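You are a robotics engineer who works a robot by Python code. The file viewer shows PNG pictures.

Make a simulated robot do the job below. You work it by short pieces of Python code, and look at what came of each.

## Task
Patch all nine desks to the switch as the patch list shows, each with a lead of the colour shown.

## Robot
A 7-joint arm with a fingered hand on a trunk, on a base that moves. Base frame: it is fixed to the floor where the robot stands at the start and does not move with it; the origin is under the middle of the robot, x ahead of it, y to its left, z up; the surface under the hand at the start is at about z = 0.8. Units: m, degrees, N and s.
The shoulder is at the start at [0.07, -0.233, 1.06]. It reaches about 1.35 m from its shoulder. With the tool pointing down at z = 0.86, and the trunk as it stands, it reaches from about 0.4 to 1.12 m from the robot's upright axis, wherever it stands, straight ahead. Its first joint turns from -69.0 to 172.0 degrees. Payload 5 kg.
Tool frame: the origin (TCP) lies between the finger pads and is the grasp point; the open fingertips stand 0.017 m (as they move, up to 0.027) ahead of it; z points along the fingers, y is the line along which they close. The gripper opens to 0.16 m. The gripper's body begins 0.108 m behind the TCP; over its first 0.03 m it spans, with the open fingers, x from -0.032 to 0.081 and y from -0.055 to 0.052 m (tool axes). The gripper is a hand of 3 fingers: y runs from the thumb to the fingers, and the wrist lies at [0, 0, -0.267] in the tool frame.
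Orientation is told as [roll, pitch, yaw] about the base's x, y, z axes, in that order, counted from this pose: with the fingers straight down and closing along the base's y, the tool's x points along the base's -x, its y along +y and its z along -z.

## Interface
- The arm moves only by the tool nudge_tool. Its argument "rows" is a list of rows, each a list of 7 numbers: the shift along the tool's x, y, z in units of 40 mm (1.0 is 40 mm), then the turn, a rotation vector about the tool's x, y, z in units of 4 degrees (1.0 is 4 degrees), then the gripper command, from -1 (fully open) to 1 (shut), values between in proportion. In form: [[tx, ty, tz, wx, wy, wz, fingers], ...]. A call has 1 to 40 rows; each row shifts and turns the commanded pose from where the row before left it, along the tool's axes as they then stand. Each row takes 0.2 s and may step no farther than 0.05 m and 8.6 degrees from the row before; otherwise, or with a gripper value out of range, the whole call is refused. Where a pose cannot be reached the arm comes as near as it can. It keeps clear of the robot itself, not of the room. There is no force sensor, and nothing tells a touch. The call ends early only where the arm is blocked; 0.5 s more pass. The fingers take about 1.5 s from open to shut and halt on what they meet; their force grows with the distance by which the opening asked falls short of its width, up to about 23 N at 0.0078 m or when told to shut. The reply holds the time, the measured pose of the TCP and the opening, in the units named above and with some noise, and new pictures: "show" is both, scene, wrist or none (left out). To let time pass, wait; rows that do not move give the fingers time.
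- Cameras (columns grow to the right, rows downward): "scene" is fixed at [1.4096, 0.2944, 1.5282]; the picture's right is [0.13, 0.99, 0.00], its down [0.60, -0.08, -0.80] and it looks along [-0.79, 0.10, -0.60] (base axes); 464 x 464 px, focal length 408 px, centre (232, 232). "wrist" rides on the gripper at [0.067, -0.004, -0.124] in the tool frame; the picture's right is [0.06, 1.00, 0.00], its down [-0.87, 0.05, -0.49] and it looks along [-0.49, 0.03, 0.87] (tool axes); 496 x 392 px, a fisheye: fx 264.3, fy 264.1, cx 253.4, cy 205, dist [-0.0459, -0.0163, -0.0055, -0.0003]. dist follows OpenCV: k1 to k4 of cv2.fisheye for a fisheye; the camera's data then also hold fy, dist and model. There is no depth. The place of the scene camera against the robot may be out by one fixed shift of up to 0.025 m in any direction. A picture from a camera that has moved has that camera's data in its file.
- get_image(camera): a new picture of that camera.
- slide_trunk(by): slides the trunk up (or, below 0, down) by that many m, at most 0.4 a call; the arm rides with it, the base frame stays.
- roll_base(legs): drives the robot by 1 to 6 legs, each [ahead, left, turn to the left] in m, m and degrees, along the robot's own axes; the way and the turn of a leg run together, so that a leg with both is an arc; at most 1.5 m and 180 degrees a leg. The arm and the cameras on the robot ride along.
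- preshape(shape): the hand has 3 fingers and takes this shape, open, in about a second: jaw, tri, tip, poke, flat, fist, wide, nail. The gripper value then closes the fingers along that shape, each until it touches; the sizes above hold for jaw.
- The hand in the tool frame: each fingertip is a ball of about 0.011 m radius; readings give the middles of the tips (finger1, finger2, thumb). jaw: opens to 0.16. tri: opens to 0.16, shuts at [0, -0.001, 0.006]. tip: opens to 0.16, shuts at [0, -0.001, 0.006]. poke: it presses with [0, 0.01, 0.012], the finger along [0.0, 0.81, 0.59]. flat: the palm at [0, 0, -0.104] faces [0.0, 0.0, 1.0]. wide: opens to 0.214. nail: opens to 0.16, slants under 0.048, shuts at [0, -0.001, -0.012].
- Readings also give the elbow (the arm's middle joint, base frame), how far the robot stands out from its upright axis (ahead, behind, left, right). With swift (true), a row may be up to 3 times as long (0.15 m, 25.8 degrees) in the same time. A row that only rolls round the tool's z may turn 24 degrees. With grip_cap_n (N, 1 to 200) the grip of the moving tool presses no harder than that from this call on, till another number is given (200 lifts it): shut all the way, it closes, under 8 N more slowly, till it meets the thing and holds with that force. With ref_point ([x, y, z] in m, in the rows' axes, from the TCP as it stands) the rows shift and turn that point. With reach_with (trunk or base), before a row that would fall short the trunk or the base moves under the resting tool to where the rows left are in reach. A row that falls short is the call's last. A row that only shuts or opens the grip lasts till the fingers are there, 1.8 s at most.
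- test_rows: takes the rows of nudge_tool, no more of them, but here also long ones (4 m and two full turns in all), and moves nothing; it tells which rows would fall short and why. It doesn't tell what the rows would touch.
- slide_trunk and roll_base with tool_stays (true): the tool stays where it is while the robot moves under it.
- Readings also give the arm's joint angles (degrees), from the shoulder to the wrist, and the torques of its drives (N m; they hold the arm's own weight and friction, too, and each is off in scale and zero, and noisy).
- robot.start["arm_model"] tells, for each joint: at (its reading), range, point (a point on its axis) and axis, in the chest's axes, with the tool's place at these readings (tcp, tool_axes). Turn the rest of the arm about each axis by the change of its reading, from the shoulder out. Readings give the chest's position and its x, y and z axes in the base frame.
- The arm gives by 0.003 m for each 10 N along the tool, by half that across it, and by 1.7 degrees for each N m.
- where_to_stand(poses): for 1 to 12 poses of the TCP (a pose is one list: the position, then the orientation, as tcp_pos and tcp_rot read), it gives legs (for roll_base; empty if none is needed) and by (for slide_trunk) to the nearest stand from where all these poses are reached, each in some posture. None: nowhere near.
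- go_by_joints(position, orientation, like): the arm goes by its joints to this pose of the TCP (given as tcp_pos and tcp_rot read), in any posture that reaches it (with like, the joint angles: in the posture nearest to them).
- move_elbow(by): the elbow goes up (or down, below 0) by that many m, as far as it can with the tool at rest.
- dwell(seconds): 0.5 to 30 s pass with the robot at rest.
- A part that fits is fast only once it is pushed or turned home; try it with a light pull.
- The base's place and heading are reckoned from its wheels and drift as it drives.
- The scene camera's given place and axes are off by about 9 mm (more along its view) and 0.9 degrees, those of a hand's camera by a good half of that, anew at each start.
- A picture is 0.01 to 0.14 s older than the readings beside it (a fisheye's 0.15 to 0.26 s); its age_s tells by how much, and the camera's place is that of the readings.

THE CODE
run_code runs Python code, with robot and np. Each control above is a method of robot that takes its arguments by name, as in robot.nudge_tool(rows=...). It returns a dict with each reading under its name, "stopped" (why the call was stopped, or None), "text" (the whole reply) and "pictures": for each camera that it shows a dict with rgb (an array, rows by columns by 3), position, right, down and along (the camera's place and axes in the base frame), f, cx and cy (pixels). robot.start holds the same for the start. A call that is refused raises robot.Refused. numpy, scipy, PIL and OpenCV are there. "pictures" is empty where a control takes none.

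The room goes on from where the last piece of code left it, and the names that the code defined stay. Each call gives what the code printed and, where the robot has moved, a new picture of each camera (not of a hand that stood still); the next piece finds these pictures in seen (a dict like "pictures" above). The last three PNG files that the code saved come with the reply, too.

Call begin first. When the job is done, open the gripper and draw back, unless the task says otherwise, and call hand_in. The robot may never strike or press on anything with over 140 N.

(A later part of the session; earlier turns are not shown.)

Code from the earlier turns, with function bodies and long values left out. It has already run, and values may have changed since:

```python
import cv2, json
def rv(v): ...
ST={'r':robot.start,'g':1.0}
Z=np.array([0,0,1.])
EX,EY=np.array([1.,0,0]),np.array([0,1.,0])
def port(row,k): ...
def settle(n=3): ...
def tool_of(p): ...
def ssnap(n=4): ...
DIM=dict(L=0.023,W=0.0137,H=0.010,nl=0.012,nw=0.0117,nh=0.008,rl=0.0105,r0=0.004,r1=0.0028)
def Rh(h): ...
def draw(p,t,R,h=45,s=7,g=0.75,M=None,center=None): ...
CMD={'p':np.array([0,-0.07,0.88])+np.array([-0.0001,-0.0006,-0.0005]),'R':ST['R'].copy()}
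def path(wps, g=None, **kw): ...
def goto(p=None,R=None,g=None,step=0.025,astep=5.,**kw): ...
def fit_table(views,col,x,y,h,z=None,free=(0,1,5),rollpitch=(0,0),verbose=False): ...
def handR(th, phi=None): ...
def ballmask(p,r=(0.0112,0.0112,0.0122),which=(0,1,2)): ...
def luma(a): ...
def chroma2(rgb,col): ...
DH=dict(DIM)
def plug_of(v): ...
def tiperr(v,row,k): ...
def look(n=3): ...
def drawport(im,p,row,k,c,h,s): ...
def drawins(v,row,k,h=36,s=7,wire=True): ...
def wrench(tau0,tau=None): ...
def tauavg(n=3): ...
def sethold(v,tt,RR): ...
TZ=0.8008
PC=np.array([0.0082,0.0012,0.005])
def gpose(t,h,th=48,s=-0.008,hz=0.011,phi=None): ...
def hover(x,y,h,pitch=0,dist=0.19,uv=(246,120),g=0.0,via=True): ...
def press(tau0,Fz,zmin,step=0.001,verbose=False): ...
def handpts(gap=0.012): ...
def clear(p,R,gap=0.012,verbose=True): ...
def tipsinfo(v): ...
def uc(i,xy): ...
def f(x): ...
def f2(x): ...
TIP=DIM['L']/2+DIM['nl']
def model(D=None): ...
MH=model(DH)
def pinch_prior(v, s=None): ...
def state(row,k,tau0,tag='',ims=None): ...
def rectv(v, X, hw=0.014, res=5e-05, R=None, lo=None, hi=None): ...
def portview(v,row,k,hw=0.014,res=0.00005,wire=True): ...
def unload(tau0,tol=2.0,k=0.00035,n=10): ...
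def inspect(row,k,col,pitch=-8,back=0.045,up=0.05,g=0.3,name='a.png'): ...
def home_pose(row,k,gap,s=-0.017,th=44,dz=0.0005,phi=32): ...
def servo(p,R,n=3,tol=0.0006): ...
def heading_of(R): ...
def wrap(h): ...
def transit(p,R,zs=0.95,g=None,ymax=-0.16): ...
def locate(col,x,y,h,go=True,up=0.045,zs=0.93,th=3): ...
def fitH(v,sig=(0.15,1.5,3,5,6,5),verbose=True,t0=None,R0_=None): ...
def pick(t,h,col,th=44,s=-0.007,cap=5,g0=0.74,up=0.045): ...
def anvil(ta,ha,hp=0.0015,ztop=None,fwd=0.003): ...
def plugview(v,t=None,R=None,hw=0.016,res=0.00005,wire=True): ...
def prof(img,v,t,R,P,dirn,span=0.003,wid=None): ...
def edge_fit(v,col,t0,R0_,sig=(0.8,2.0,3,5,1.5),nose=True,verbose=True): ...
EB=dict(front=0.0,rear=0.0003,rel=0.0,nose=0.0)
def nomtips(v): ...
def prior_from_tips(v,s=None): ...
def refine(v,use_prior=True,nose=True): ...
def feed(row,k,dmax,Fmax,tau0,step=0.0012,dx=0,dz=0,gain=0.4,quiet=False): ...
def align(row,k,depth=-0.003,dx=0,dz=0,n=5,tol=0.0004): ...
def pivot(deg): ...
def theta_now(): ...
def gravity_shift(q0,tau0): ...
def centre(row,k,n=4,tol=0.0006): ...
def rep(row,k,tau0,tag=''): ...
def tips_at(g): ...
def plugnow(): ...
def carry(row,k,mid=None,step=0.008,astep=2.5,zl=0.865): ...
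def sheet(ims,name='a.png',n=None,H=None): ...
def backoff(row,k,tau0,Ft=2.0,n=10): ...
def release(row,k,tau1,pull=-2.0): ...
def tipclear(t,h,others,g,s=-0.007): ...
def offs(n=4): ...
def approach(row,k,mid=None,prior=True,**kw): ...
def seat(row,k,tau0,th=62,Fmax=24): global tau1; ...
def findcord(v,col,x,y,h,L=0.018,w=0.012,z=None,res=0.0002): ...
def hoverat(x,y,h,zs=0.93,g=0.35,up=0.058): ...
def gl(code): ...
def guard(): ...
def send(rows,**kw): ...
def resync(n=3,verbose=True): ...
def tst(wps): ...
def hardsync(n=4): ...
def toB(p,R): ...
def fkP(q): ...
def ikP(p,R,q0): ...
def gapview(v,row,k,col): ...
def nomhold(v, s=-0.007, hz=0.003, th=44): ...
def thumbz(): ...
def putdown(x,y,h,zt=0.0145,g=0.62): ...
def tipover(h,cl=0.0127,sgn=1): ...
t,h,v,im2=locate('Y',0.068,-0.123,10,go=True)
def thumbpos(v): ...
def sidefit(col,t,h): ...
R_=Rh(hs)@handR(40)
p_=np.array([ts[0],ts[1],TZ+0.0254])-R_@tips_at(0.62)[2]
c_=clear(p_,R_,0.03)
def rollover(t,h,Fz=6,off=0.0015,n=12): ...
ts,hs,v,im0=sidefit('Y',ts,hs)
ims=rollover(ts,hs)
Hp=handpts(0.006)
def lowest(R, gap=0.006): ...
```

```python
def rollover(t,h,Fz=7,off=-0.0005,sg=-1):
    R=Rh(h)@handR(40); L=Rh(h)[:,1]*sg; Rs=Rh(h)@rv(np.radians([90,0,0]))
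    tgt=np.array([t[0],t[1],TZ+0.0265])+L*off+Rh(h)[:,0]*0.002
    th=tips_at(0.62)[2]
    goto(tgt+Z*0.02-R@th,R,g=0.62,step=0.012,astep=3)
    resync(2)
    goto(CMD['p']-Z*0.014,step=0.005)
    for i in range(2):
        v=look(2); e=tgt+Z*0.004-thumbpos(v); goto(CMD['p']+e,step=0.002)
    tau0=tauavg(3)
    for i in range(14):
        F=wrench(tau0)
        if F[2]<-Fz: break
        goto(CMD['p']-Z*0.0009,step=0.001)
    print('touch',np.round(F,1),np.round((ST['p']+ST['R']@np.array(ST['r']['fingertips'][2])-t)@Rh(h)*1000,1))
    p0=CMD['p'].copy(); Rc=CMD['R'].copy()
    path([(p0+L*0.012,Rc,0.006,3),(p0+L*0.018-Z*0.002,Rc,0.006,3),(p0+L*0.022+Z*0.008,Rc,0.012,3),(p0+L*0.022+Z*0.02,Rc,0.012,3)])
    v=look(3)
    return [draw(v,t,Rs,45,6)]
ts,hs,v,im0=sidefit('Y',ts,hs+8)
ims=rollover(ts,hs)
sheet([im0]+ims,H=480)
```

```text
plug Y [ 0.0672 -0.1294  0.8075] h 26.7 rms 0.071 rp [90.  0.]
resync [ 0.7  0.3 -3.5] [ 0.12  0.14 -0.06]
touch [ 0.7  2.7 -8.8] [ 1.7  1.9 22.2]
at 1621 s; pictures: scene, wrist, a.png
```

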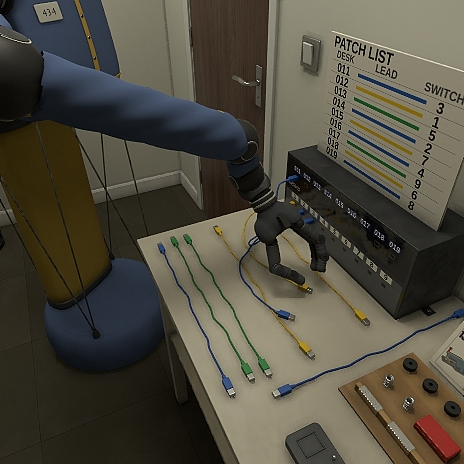

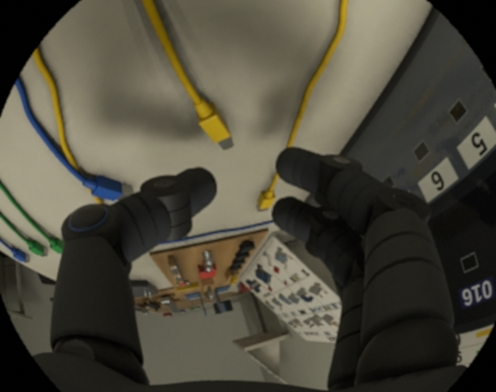

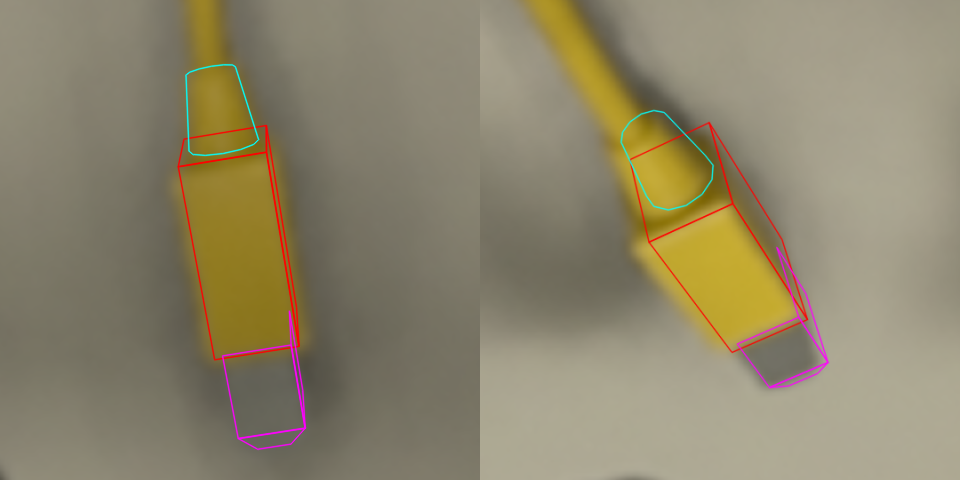

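```python
def tippush(t,h,s=0.001,slope=0.75,step=0.003):
    R=Rh(h)@handR(40); L=Rh(h)[:,1]; Rs=Rh(h)@rv(np.radians([90,0,0]))
    tgt=np.array([t[0],t[1],TZ+0.0137])-L*(0.0052+0.0125+0.002)+Rh(h)[:,0]*s
    th=tips_at(0.62)[2]
    goto(tgt+Z*0.03-L*0.002-R@th,R,g=0.62,step=0.012,astep=3)
    resync(2)
    goto(CMD['p']-Z*0.026,step=0.005)
    for i in range(2):
        v=look(2); e=tgt+Z*0.002*(1-i)-L*0.002*(1-i)-thumbpos(v); goto(CMD['p']+e,step=0.002)
    v=look(2); print(np.round((thumbpos(v)-t)@Rh(h)*1000,1)); ims=[draw(v,t,Rs,45,5)]
    p0=CMD['p'].copy(); Rc=CMD['R'].copy()
    path([(p0+(L+Z*slope)*0.009,Rc,step,3),(p0+L*0.019+Z*(slope*0.009+0.001),Rc,step,3)])
    v=look(3); ims.append(draw(v,t,Rs,45,5))
    goto(CMD['p']+Z*0.02-L*0.003,step=0.006)
    v=look(3); ims.append(draw(v,t,Rs,45,5))
    return ims
ts,hs,v,im0=sidefit('Y',ts,hs)
ims=tippush(ts,hs)
sheet([im0]+ims,H=450)
```

```text
plug Y [ 0.0679 -0.1305  0.8075] h 28.3 rms 0.087 rp [90.  0.]
resync [1.  1.9 2.2] [-0.23 -0.24  0.17]
[ -0.4 -18.9   7.3]
at 1640 s; pictures: scene, wrist, a.png
```

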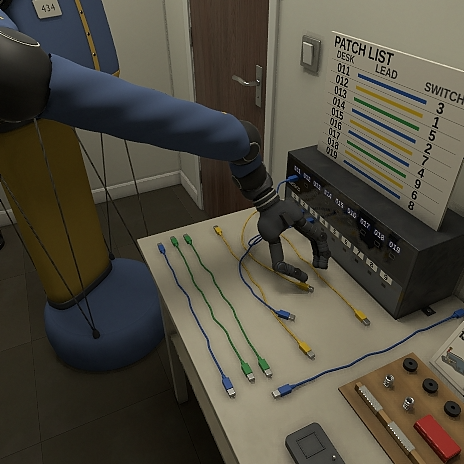

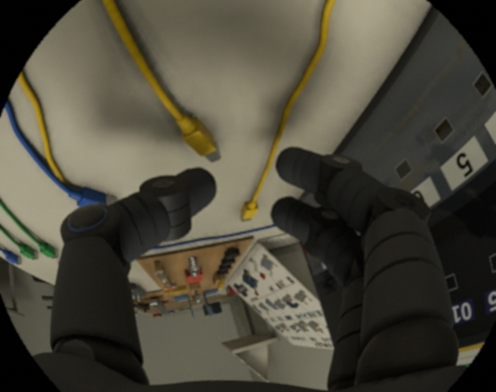

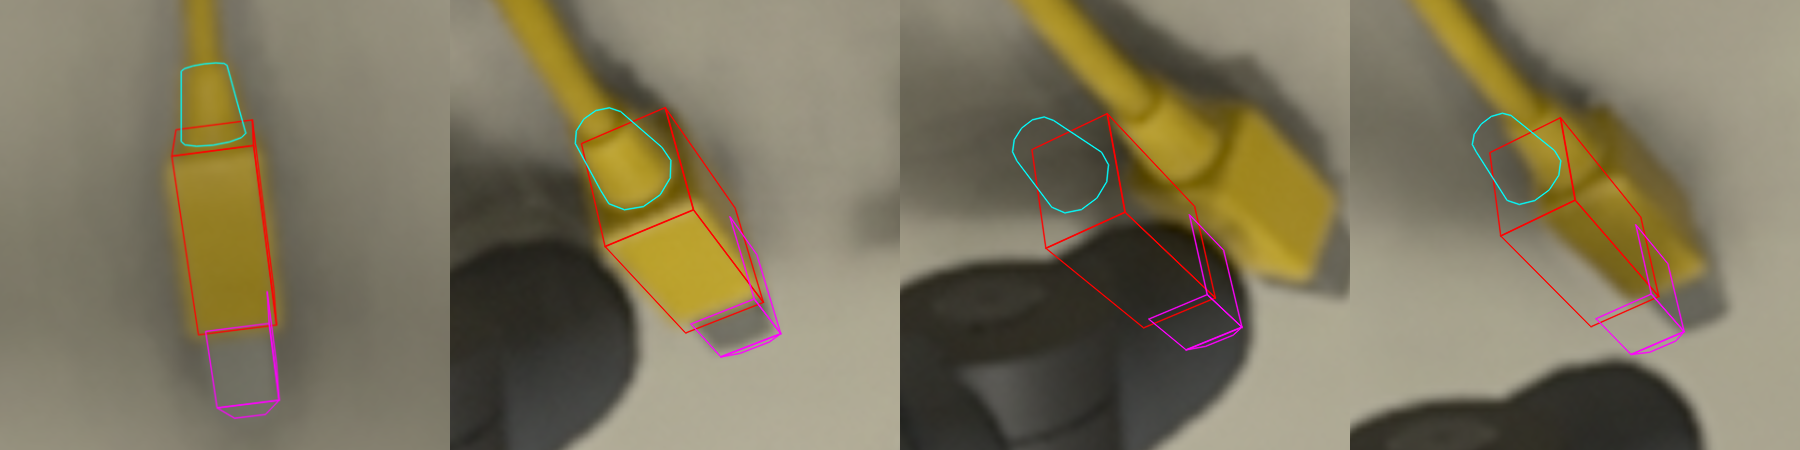

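```python
def tippush(t,h,s=0.001,slope=0.75,step=0.003,far=0.028):
    R=Rh(h)@handR(40); L=Rh(h)[:,1]; Rs=Rh(h)@rv(np.radians([90,0,0]))
    tgt=np.array([t[0],t[1],TZ+0.0137])-L*(0.0052+0.0125+0.002)+Rh(h)[:,0]*s
    th=tips_at(0.62)[2]
    if clear(tgt+L*far-R@th,R,0.03,verbose=False)<0.003: raise RuntimeError('near box')
    goto(tgt+Z*0.03-L*0.002-R@th,R,g=0.62,step=0.012,astep=3)
    resync(2)
    goto(CMD['p']-Z*0.026,step=0.005)
    for i in range(2):
        v=look(2); e=tgt+Z*0.002*(1-i)-L*0.002*(1-i)-thumbpos(v); goto(CMD['p']+e,step=0.002)
    v=look(2); print(np.round((thumbpos(v)-t)@Rh(h)*1000,1)); ims=[draw(v,t,Rs,60,4)]
    p0=CMD['p'].copy(); Rc=CMD['R'].copy()
    path([(p0+(L+Z*slope)*0.009,Rc,step,3),(p0+L*0.019+Z*(slope*0.009+0.001),Rc,step,3),(p0+L*far+Z*(slope*0.009+0.001),Rc,step,3)])
    v=look(3); ims.append(draw(v,t+L*0.012,Rh(h),60,4))
    goto(CMD['p']+Z*0.02,step=0.006)
    v=look(3); ims.append(draw(v,t+L*0.012,Rh(h),60,4))
    return ims
ts,hs,v,im0=sidefit('Y',ts+Rh(hs)[:,1]*0.006,hs+8)
ims=tippush(ts,hs)
sheet([im0]+ims,H=450)
```

```text
plug Y [ 0.0659 -0.1262  0.8075] h 31.7 rms 0.094 rp [90.  0.]
resync [ 0.3 -1.2  1.3] [0.11 0.35 0.01]
[ -0.2 -19.4   7.4]
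at 1659 s; pictures: scene, wrist, a.png
```

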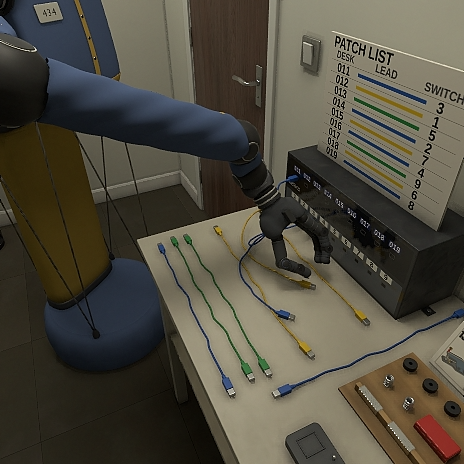

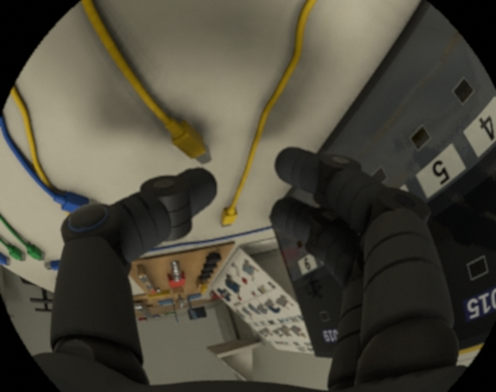

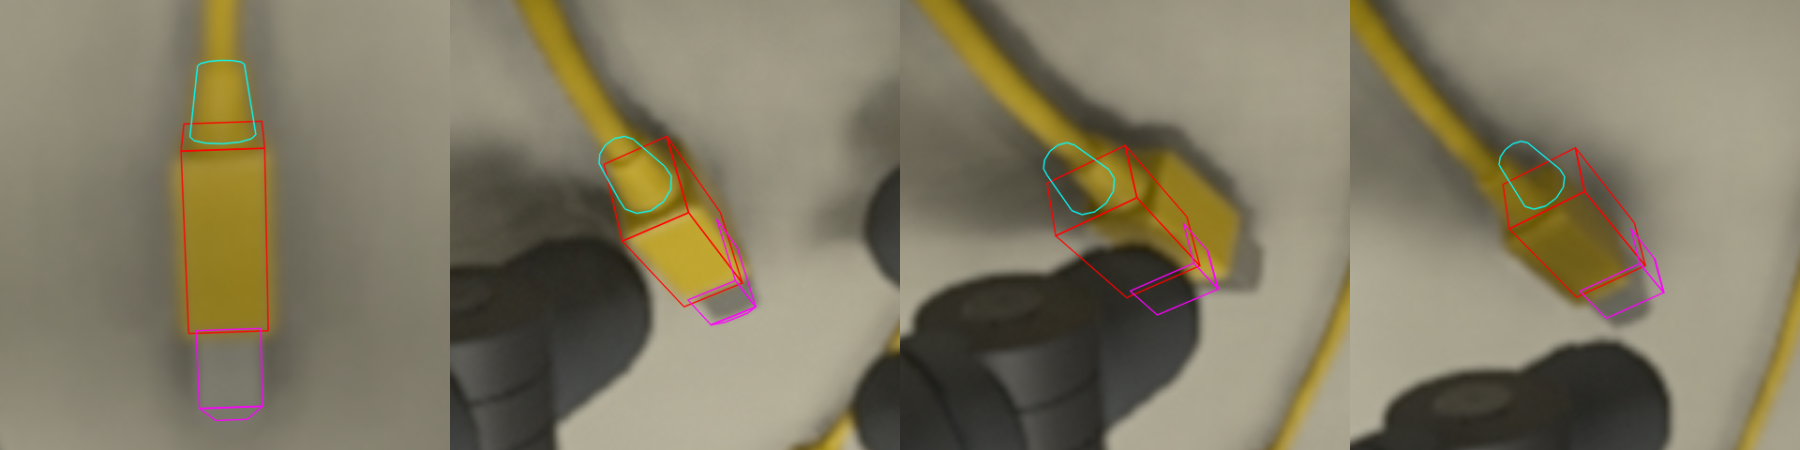

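```python
def tippush(t,h,sg=-1,s=0.001,step=0.003):
    idx=2 if sg>0 else 0; rad=0.0125 if sg>0 else 0.0115
    R=Rh(h)@(rv(np.radians([-9,0,0])) if sg<0 else np.eye(3))@handR(40); L=Rh(h)[:,1]*sg; Rs=Rh(h)@rv(np.radians([90,0,0]))
    tgt=np.array([t[0],t[1],TZ+0.0137])-L*(0.0052+rad+0.002)+Rh(h)[:,0]*s
    th=tips_at(0.62)[idx]
    print('tip heights',np.round(((tips_at(0.62)-th)@R.T)[:,2]*1000,1))
    for q in (tgt,tgt+L*0.035):
        if clear(q-R@th,R,0.03,verbose=False)<0.003: raise RuntimeError('near box')
    def tp_(v):
        a,B=tool_of(v); return a+B@np.array(v['tips'][idx])
    goto(tgt+Z*0.03-L*0.002-R@th,R,g=0.62,step=0.012,astep=3)
    resync(2)
    goto(CMD['p']-Z*0.026,step=0.005)
    for i in range(2):
        v=look(2); e=tgt+Z*0.002*(1-i)-L*0.002*(1-i)-tp_(v); goto(CMD['p']+e,step=0.002)
    v=look(2); print(np.round((tp_(v)-t)@Rh(h)*1000,1)); ims=[draw(v,t,Rs,60,4)]
    p0=CMD['p'].copy(); Rc=CMD['R'].copy(); dz=rad-0.0125
    path([(p0+L*a+Z*(b+dz),Rc,step,3) for a,b in ((0.009,0.007),(0.014,0.0095),(0.019,0.011))])
    v=look(2); ims.append(draw(v,t+L*0.012,Rh(h),60,4))
    path([(p0+L*a+Z*(b+dz),Rc,step,3) for a,b in ((0.026,0.0115),(0.032,0.0095))])
    v=look(2); ims.append(draw(v,t+L*0.012,Rh(h),60,4))
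    goto(CMD['p']+Z*0.02,step=0.004)
    v=look(3); ims.append(draw(v,t+L*0.012,Rh(h),60,4))
    return ims
ts,hs,v,im0=sidefit('Y',ts+Rh(hs)[:,1]*0.010,hs+8)
ims=tippush(ts,hs,sg=-1)
sheet([im0]+ims,H=380)
```

```text
plug Y [ 0.0619 -0.1187  0.8075] h 35.9 rms 0.087 rp [90.  0.]
tip heights [ 0.  18.8  1.7]
resync [-0.5 -1.5  0.6] [ 0.27 -0.2  -0.1 ]
[ 1.1 19.   6.3]
at 1680 s; pictures: scene, wrist, a.png
```

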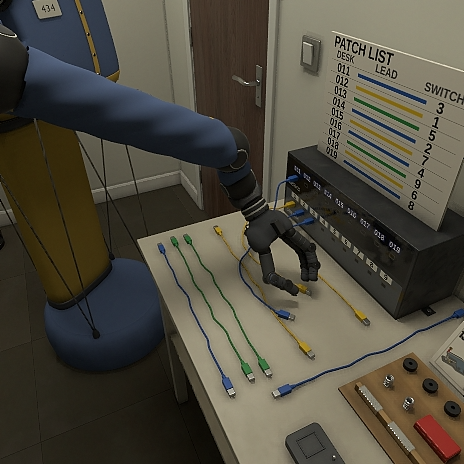

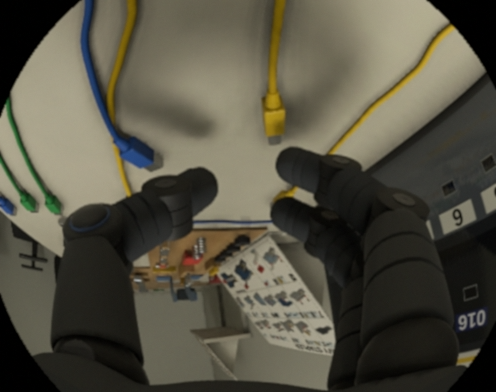

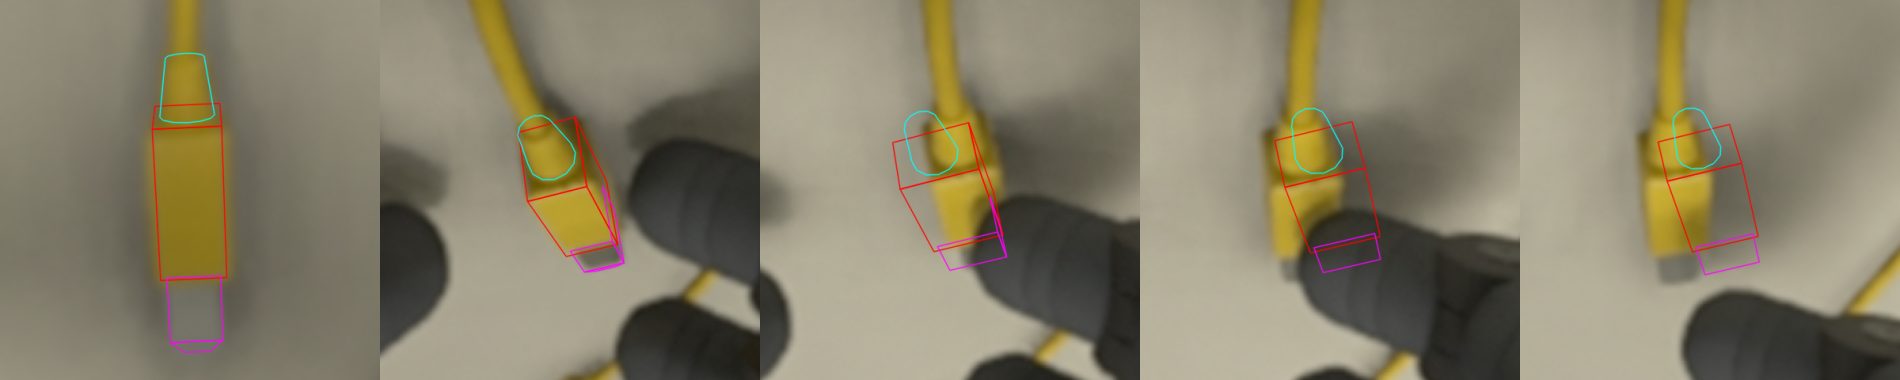

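```python
ts,hs,v,im0=sidefit('Y',ts-Rh(hs)[:,1]*0.018,hs-15)
ims=tippush(ts,hs,sg=1)
sheet([im0]+ims,H=380)
```

```text
plug Y [ 0.0712 -0.1351  0.8075] h 24.9 rms 0.074 rp [90.  0.]
tip heights [ 7. 24.  0.]
resync [0.3 1.4 1.2] [-0.02 -0.05  0.07]
[  0.1 -19.5   7.8]
at 1700 s; pictures: scene, wrist, a.png
```

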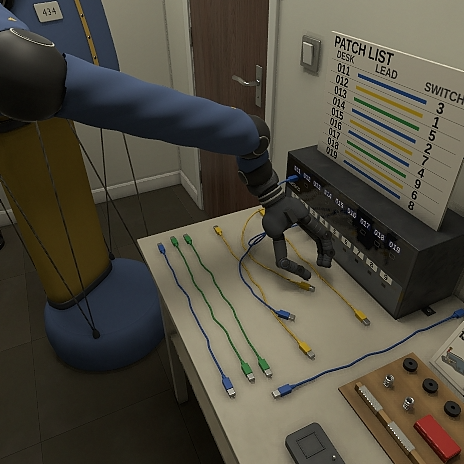

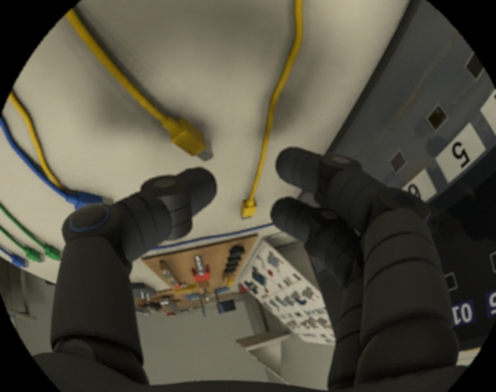

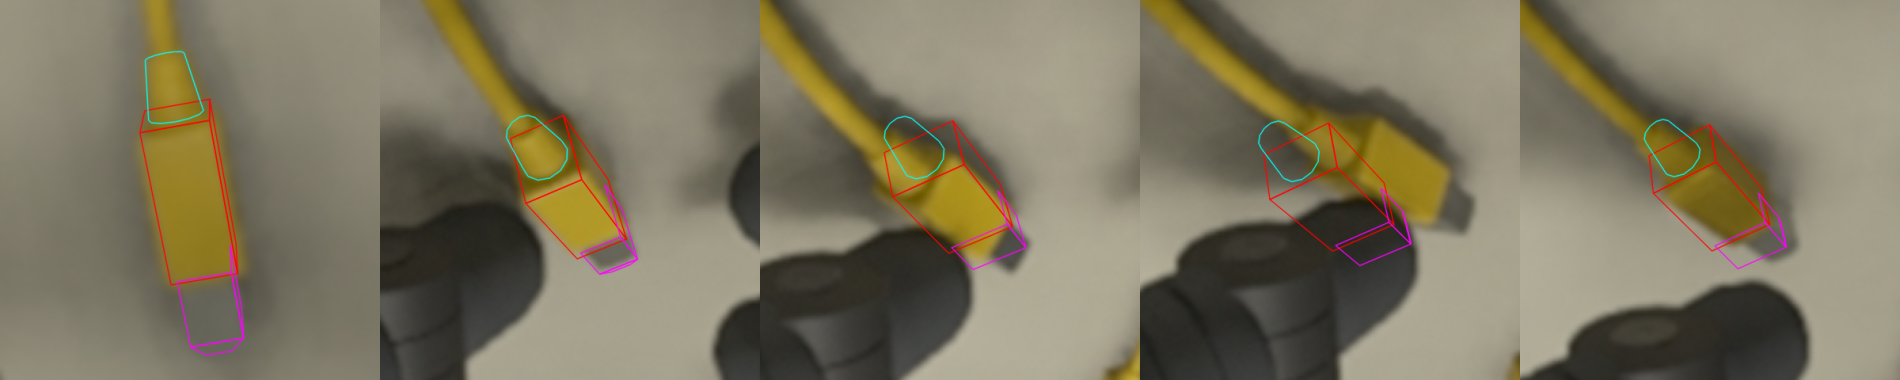

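```python
ts,hs,v,im0=sidefit('Y',ts+Rh(hs)[:,1]*0.015,hs+8)
resync()
sp=ssnap(4); imS=cv2.resize(sp['rgb'][185:285,225:325].astype(np.uint8),(480,480),interpolation=cv2.INTER_CUBIC)
ims=pick(np.array([ts[0],ts[1],TZ+0.0049]),hs,'Y',g0=0.76)
pg,Rg=gpose(np.array([0.185,-0.135,TZ+0.0049]),8,44,-0.007)
print(clear(pg,Rg))
goto(pg+Z*0.02,Rg,step=0.006,astep=2)
sp=ssnap(4); imS2=cv2.resize(sp['rgb'][185:285,225:325].astype(np.uint8),(480,480),interpolation=cv2.INTER_CUBIC)
v=settle(6)
sheet([imS,imS2]+ims+[draw(v,*nomhold(v,hz=0.007),40,6,M=MH)])
```

```text
plug Y [ 0.066  -0.1235  0.8075] h 34.4 rms 0.087 rp [90.  0.]
resync [ 0.6 -0.2  0.2] [-0.06 -0.08 -0.16]
hand fit [ 0.1  -0.2   2.13  1.25 -0.47  0.2   1.28 -2.4 ] rms 0.29 tip shift [ 0.1  -0.12  2.33]
touch 5.4 pressed 4.3 [  0.3  -0.5 -10.1]
hand fit [ 0.02  0.22 -0.89 -3.56  1.34  4.08  3.93 -2.28] rms 0.30 tip shift [-0.05  1.94 -1.52]
hand fit [-0.   -0.83 -2.06  4.35  6.23 -2.6   3.04 -3.34] rms 0.29 tip shift [-0.17 -1.83 -4.76]
tips in plug frame [[-7.9, 14.2, 6.2], [5.9, -3.0, 25.9], [-8.7, -15.4, 7.1]] gap 0.0025
box clearance 71.1 mm (pip)
0.07106508452917605
at 1731 s; pictures: scene, wrist, a.png
```

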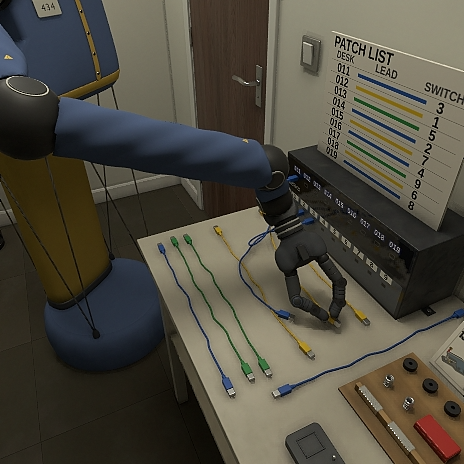

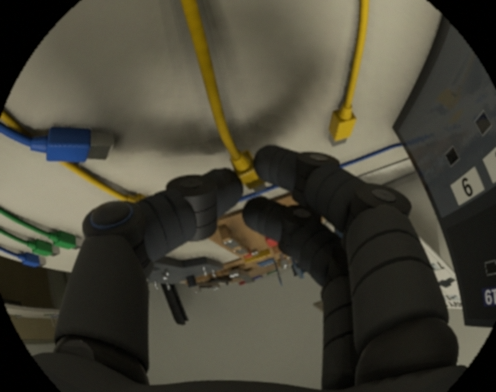

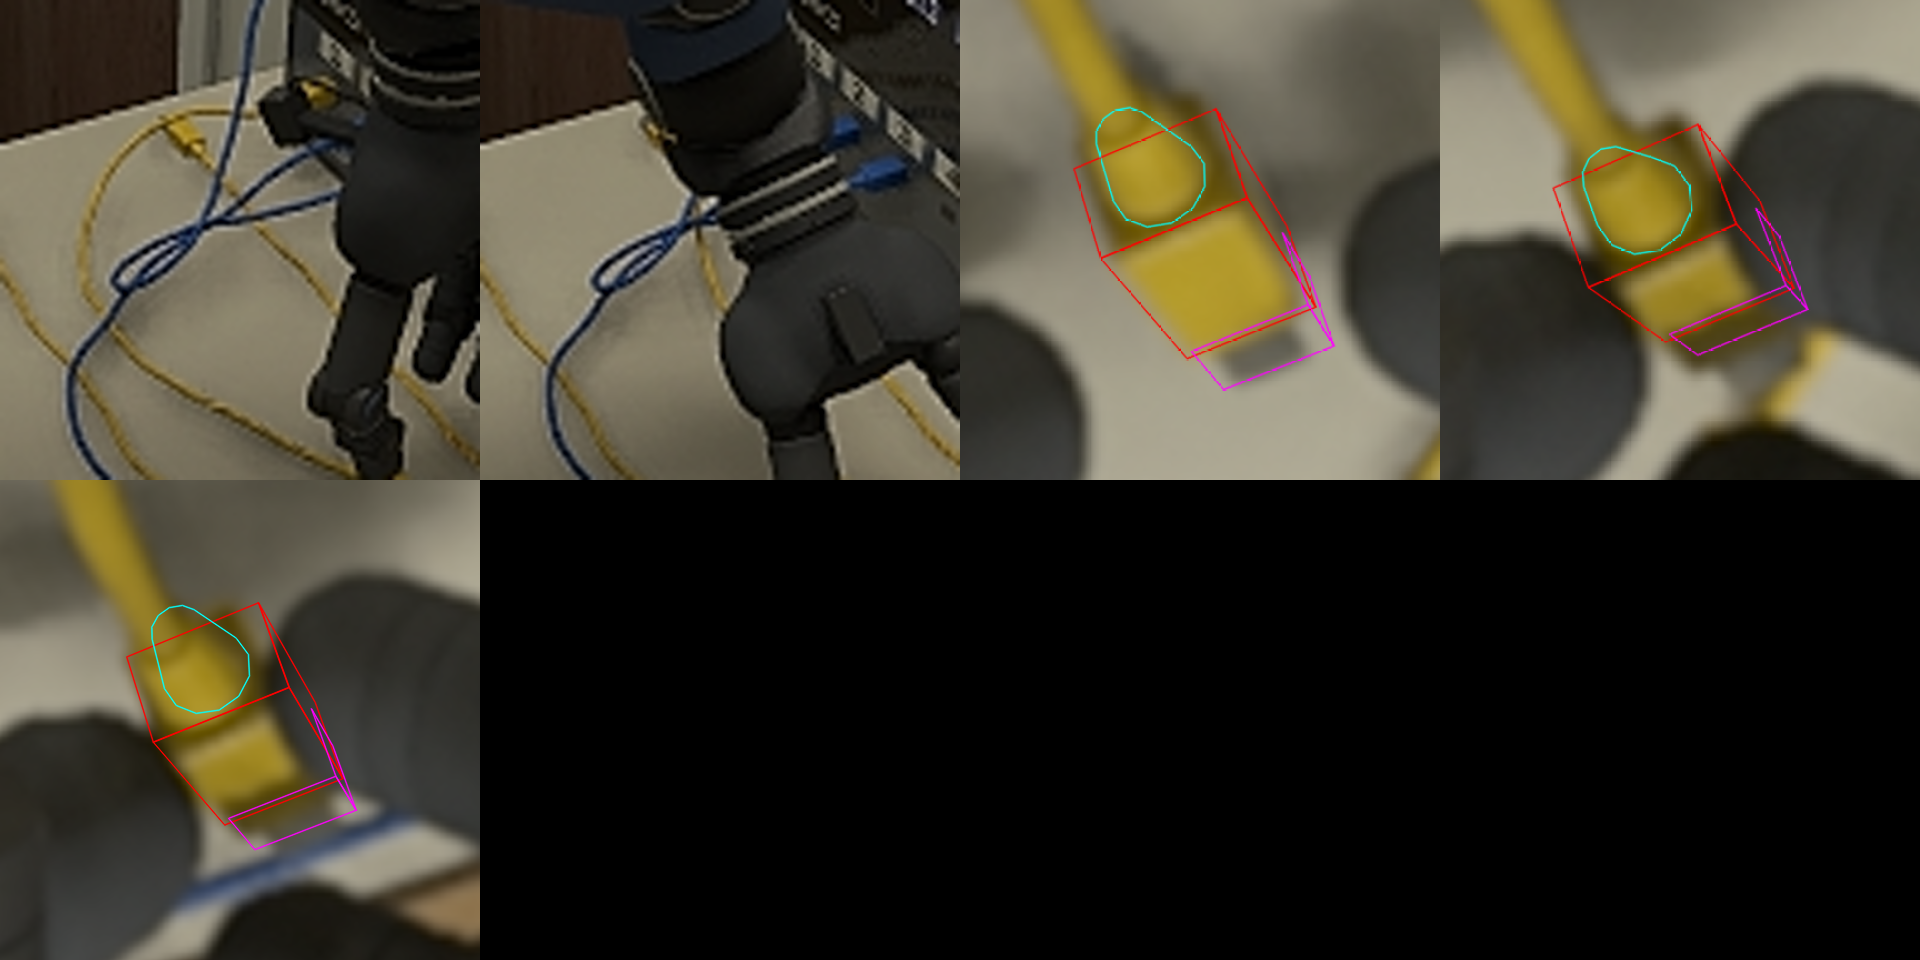

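```python
putdown(0.18,-0.135,8)
v=settle(6)
im0=draw(v,np.array([0.18,-0.135,TZ+0.0049]),Rh(8),50,5,M=MH)
goto(CMD['p']+Z*0.025,step=0.008)
t,h,v,im2=locate('Y',0.18,-0.135,8,go=True)
sheet([im0,im2])
```

```text
resync [-1.2 -0.1 -0.7] [-0.04 -0.2   0.11]
down at 13.1 [ 0.5  0.4 -0.8]
plug Y [ 0.1816 -0.1365  0.8057] h 2.2 rms 0.066 rp [0. 0.]
at 1757 s; pictures: scene, wrist, a.png
```

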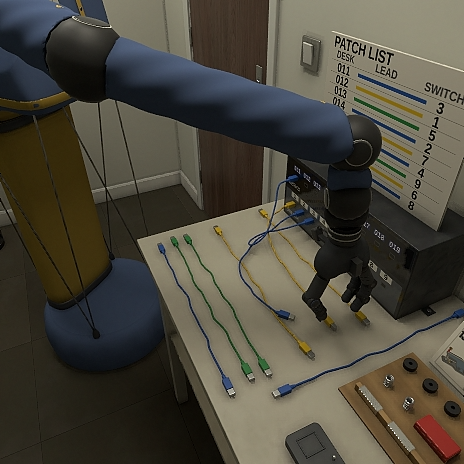

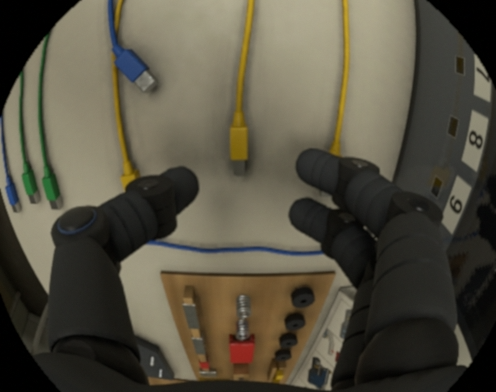

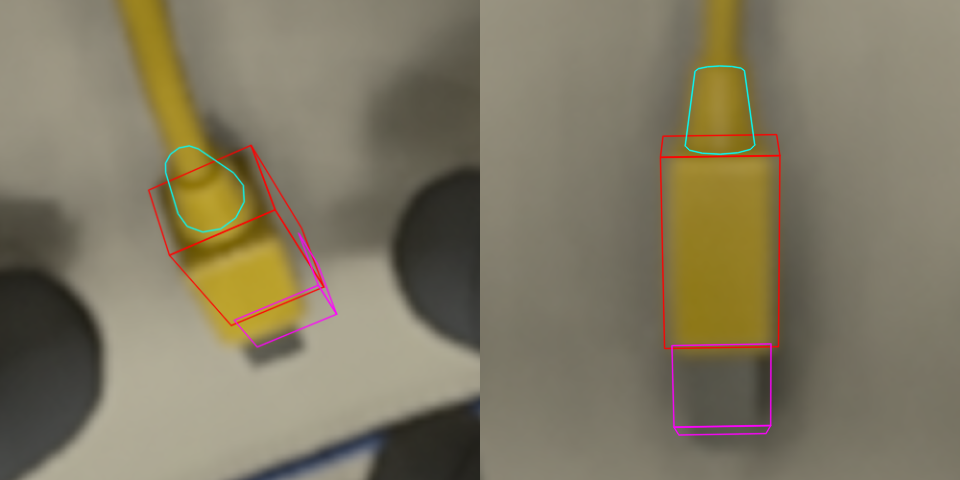

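```python
ts,hs,v,im0=sidefit('Y',t,h)
ims=tippush(ts,hs,sg=1)
sheet([im0]+ims,H=380)
```

```text
plug Y [ 0.1802 -0.1362  0.8075] h 2.0 rms 0.097 rp [90.  0.]
tip heights [ 7. 24.  0.]
resync [-1.8 -1.1  0.4] [0.22 0.16 0.01]
[  0.5 -21.1   7.2]
at 1776 s; pictures: scene, wrist, a.png
```

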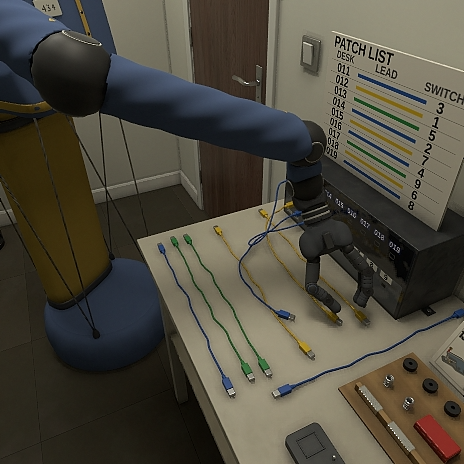

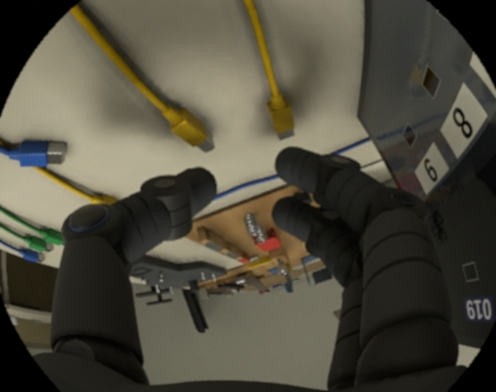

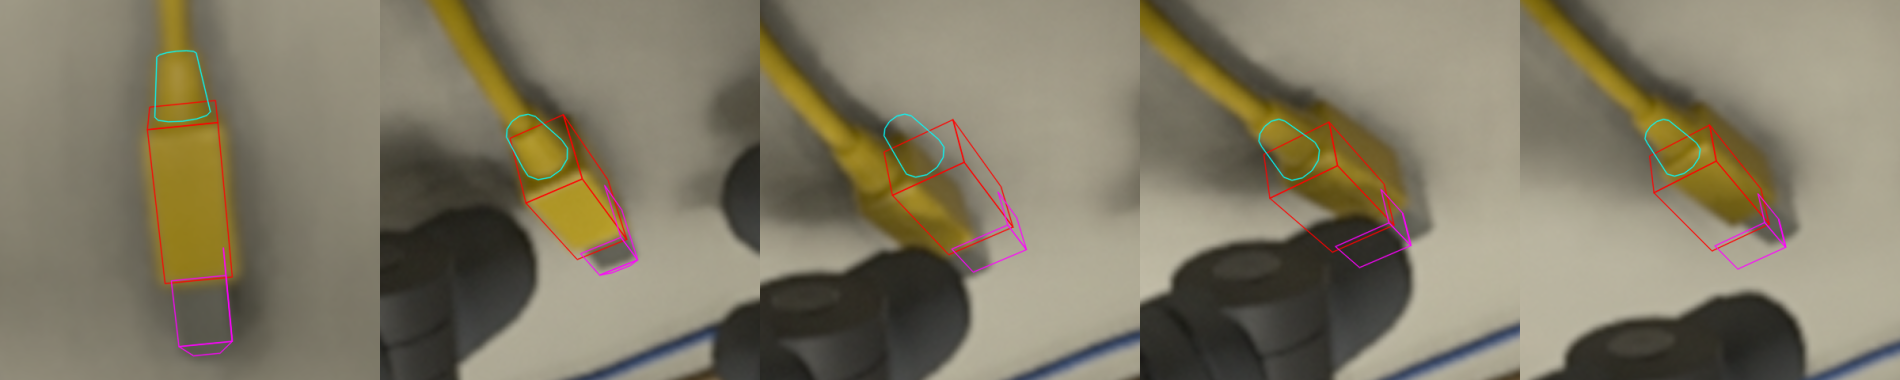

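```python
ts,hs,v,im0=sidefit('Y',ts+Rh(hs)[:,1]*0.016,hs+8)
ims=tippush(ts,hs,sg=-1)
sheet([im0]+ims,H=380)
```

```text
plug Y [ 0.1744 -0.12    0.8075] h 11.3 rms 0.088 rp [90.  0.]
tip heights [ 0.  18.8  1.7]
resync [ 2.8 -1.  -0.3] [-0.01  0.27  0.06]
[ 1.3 18.6  7.8]
at 1798 s; pictures: scene, wrist, a.png
```

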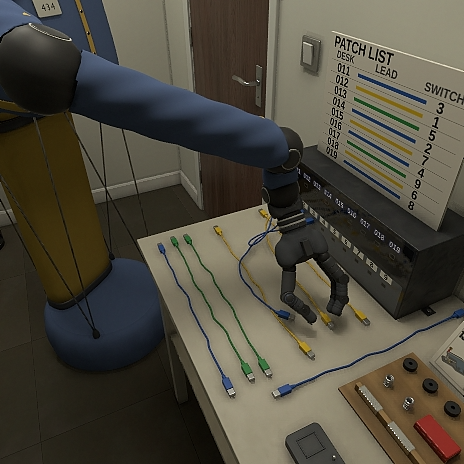

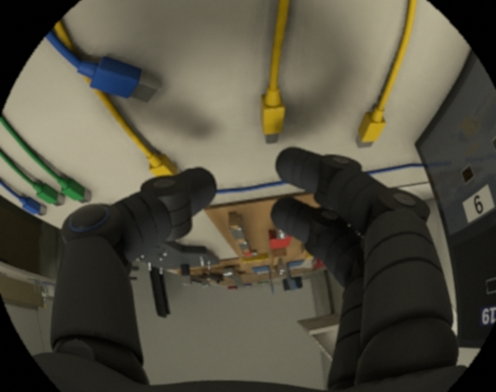

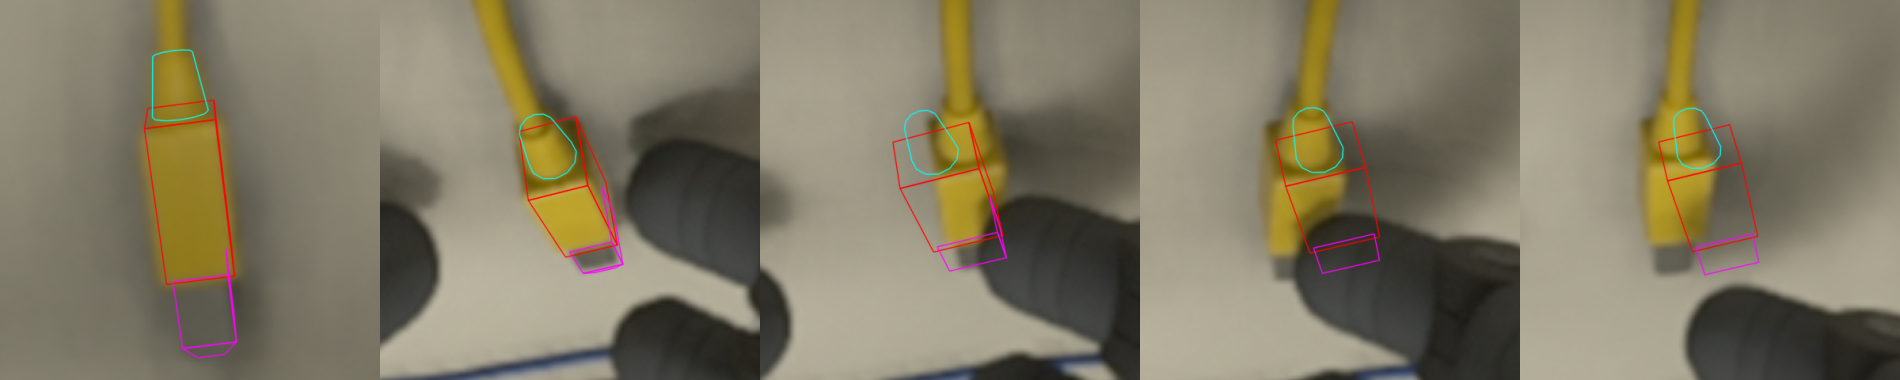

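```python
def tippush(t,h,sg=-1,s=0.001,step=0.002,legs=((0.008,0.0075),(0.013,0.0105),(0.018,0.012))):
    idx=2 if sg>0 else 0; rad=0.0125 if sg>0 else 0.011
    R=Rh(h)@(rv(np.radians([-10,0,0])) if sg<0 else np.eye(3))@handR(40); L=Rh(h)[:,1]*sg; Rs=Rh(h)@rv(np.radians([90,0,0]))
    tgt=np.array([t[0],t[1],TZ+rad+0.001])-L*(0.0052+rad+0.002)+Rh(h)[:,0]*s
    th=tips_at(0.62)[idx]
    for q in (tgt,tgt+L*0.035):
        if clear(q-R@th,R,0.03,verbose=False)<0.003: raise RuntimeError('near box')
    def tp_(v):
        a,B=tool_of(v); return a+B@np.array(v['tips'][idx])
    goto(tgt+Z*0.03-L*0.002-R@th,R,g=0.62,step=0.012,astep=3)
    resync(2)
    goto(CMD['p']-Z*0.026,step=0.005)
    for i in range(2):
        v=look(2); e=tgt+Z*0.002*(1-i)-L*0.002*(1-i)-tp_(v); goto(CMD['p']+e,step=0.002)
    goto(CMD['p']+L*0.004,step=0.002)
    v=look(2); print(np.round((tp_(v)-t)@Rh(h)*1000,1)); ims=[draw(v,t,Rs,60,4)]
    p0=CMD['p'].copy(); Rc=CMD['R'].copy()
    for a,b in legs:
        goto(p0+L*a+Z*b,step=step)
        v=look(2); ims.append(draw(v,t+L*0.012,Rh(h),60,4)); print(np.round((tp_(v)-t)@Rh(h)*1000,1))
    goto(CMD['p']+Z*0.02+L*0.006,step=0.004)
    v=look(3); ims.append(draw(v,t+L*0.012,Rh(h),60,4))
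    return ims
ts,hs,v,im0=sidefit('Y',ts-Rh(hs)[:,1]*0.018,hs-12)
ims=tippush(ts,hs,sg=-1)
sheet([im0]+ims,H=380)
```

```text
plug Y [ 0.1738 -0.1384  0.8075] h -2.4 rms 0.100 rp [90.  0.]
resync [-0.8  0.1  1.4] [-0.31 -0.2  -0.25]
[ 1.2 14.7  5.9]
[ 0.7  5.3 11.6]
[ 2.   1.1 14.4]
[ 0.8 -4.6 17.2]
at 1819 s; pictures: scene, wrist, a.png
```

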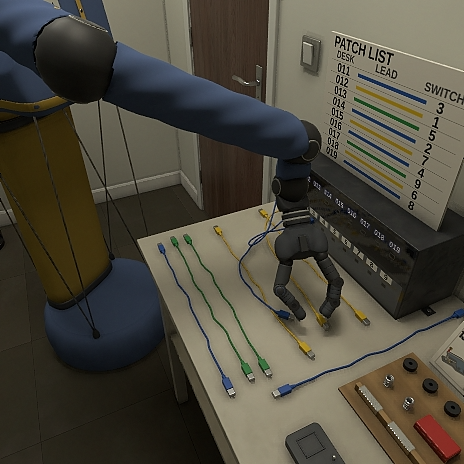

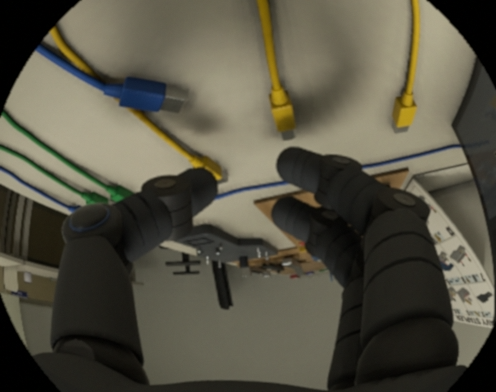

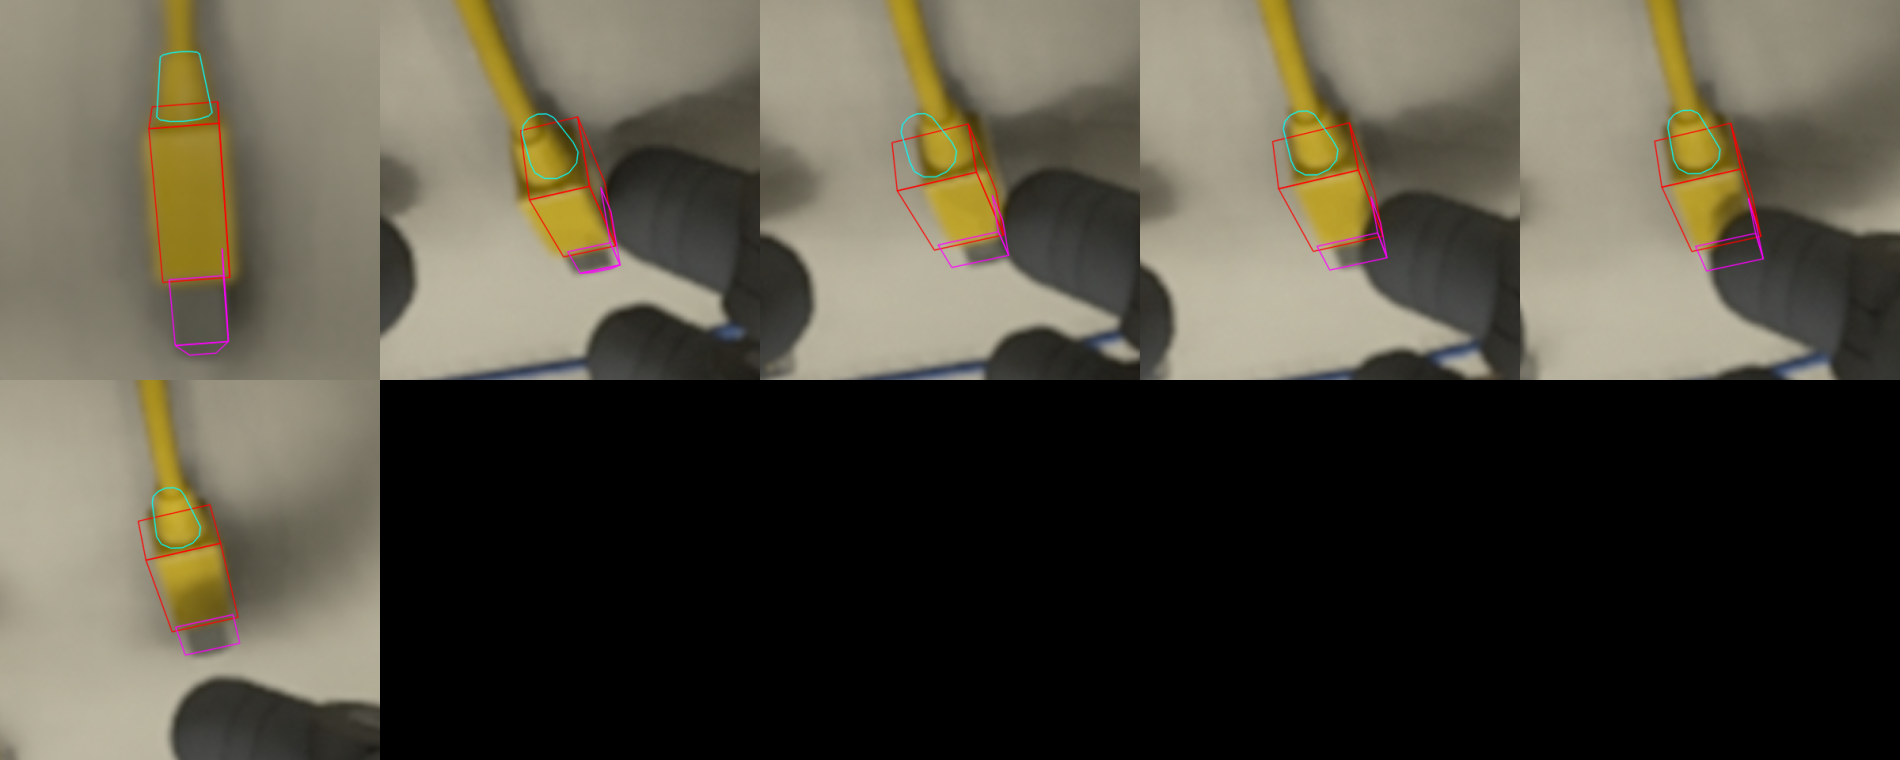

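```python
print(DH,DIM,TIP,EB)
def segd(X,a,b):
    a=np.array(a);b=np.array(b); u=np.clip((X-a)@(b-a)/((b-a)@(b-a)),0,1); return np.linalg.norm(X-a-u*(b-a))
def plugclear(p,R,occ,gap=0.006):
    o=[]
    for nm,X,r in handpts(gap):
        X=p+R@np.array(X)
        for (row,k) in occ:
            P=port(row,k); o.append((segd(X,P,P-EY*0.026)-r-0.007,nm,row,k)); o.append((segd(X,P-EY*0.026,P-EY*0.06-Z*0.005)-r-0.003,nm,row+'cord',k))
        o.append((X[2]-r-TZ,nm,'table',0))
    o.sort(); return [(round(a*1000,1),b,c,d) for a,b,c,d in o[:3]]
occ=[('s',k) for k in range(1,10)]+[('d',1)]
for rl in (90,-90):
    for th_,dep in ((44,0.005),(62,0.0127)):
        Rp=Rh(90)@rv(np.radians([rl,0,0])); R_=Rp@handR(th_)
        c_=port('d',2)+EY*(dep-0.02445-0.007)+Rp[:,2]*0.002
        p_=c_-R_@PC
        q_=ikP(p_,R_,[56,41,-89,97,-8,-8,5+rl*0.0])
        a_,B_=fkP(q_)
        print(rl,th_,np.round(q_),'err',round(np.linalg.norm(a_-p_)*1000,1),'box',round(clear(p_,R_,0.006,verbose=False)*1000,1),plugclear(p_,R_,occ))
```

```text
{'L': 0.0235, 'W': np.float64(0.012869281402217058), 'H': np.float64(0.009047896825690821), 'nl': 0.0127, 'nw': 0.0117, 'nh': 0.008, 'rl': 0.009, 'r0': np.float64(0.004032513214832465), 'r1': np.float64(0.00222198485662867)} {'L': 0.0235, 'W': 0.0134, 'H': 0.0098, 'nl': 0.0127, 'nw': 0.0117, 'nh': 0.008, 'rl': 0.009, 'r0': 0.004, 'r1': 0.0028} 0.02445 {'front': 0.00093, 'rear': 0.00068, 'rel': 0.0, 'nose': 0.0}
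90 44 [ 53.  30. -72.  64. -39.  61.  55.] err 0.0 box -4.2 [(np.float64(18.5), 'tpip', 'scord', 3), (np.float64(24.9), 'tpip', 'scord', 2), (np.float64(30.2), 'tnail', 'd', 1)]
90 62 [ 41.  35. -62.  80. -21.  40.  67.] err 0.0 box -5.5 [(np.float64(15.7), 'tpip', 'scord', 2), (np.float64(27.7), 'tpip', 'scord', 3), (np.float64(31.4), 'ball', 'd', 1)]
-90 44 [  92.    1. -148.  106.  -26.  -99.   19.] err 0.0 box -4.2 [(np.float64(-3.5), 'dip', 'd', 1), (np.float64(3.5), 'dip', 'dcord', 1), (np.float64(8.3), 'ball', 'd', 1)]
-90 62 [  47.   34.  -98.  104.   52.  -30. -113.] err 0.0 box -5.5 [(np.float64(-4.1), 'dip', 'd', 1), (np.float64(1.1), 'dip', 'dcord', 1), (np.float64(3.1), 'ball', 'd', 1)]
at 1819 s; pictures: none, as the robot has not moved
```

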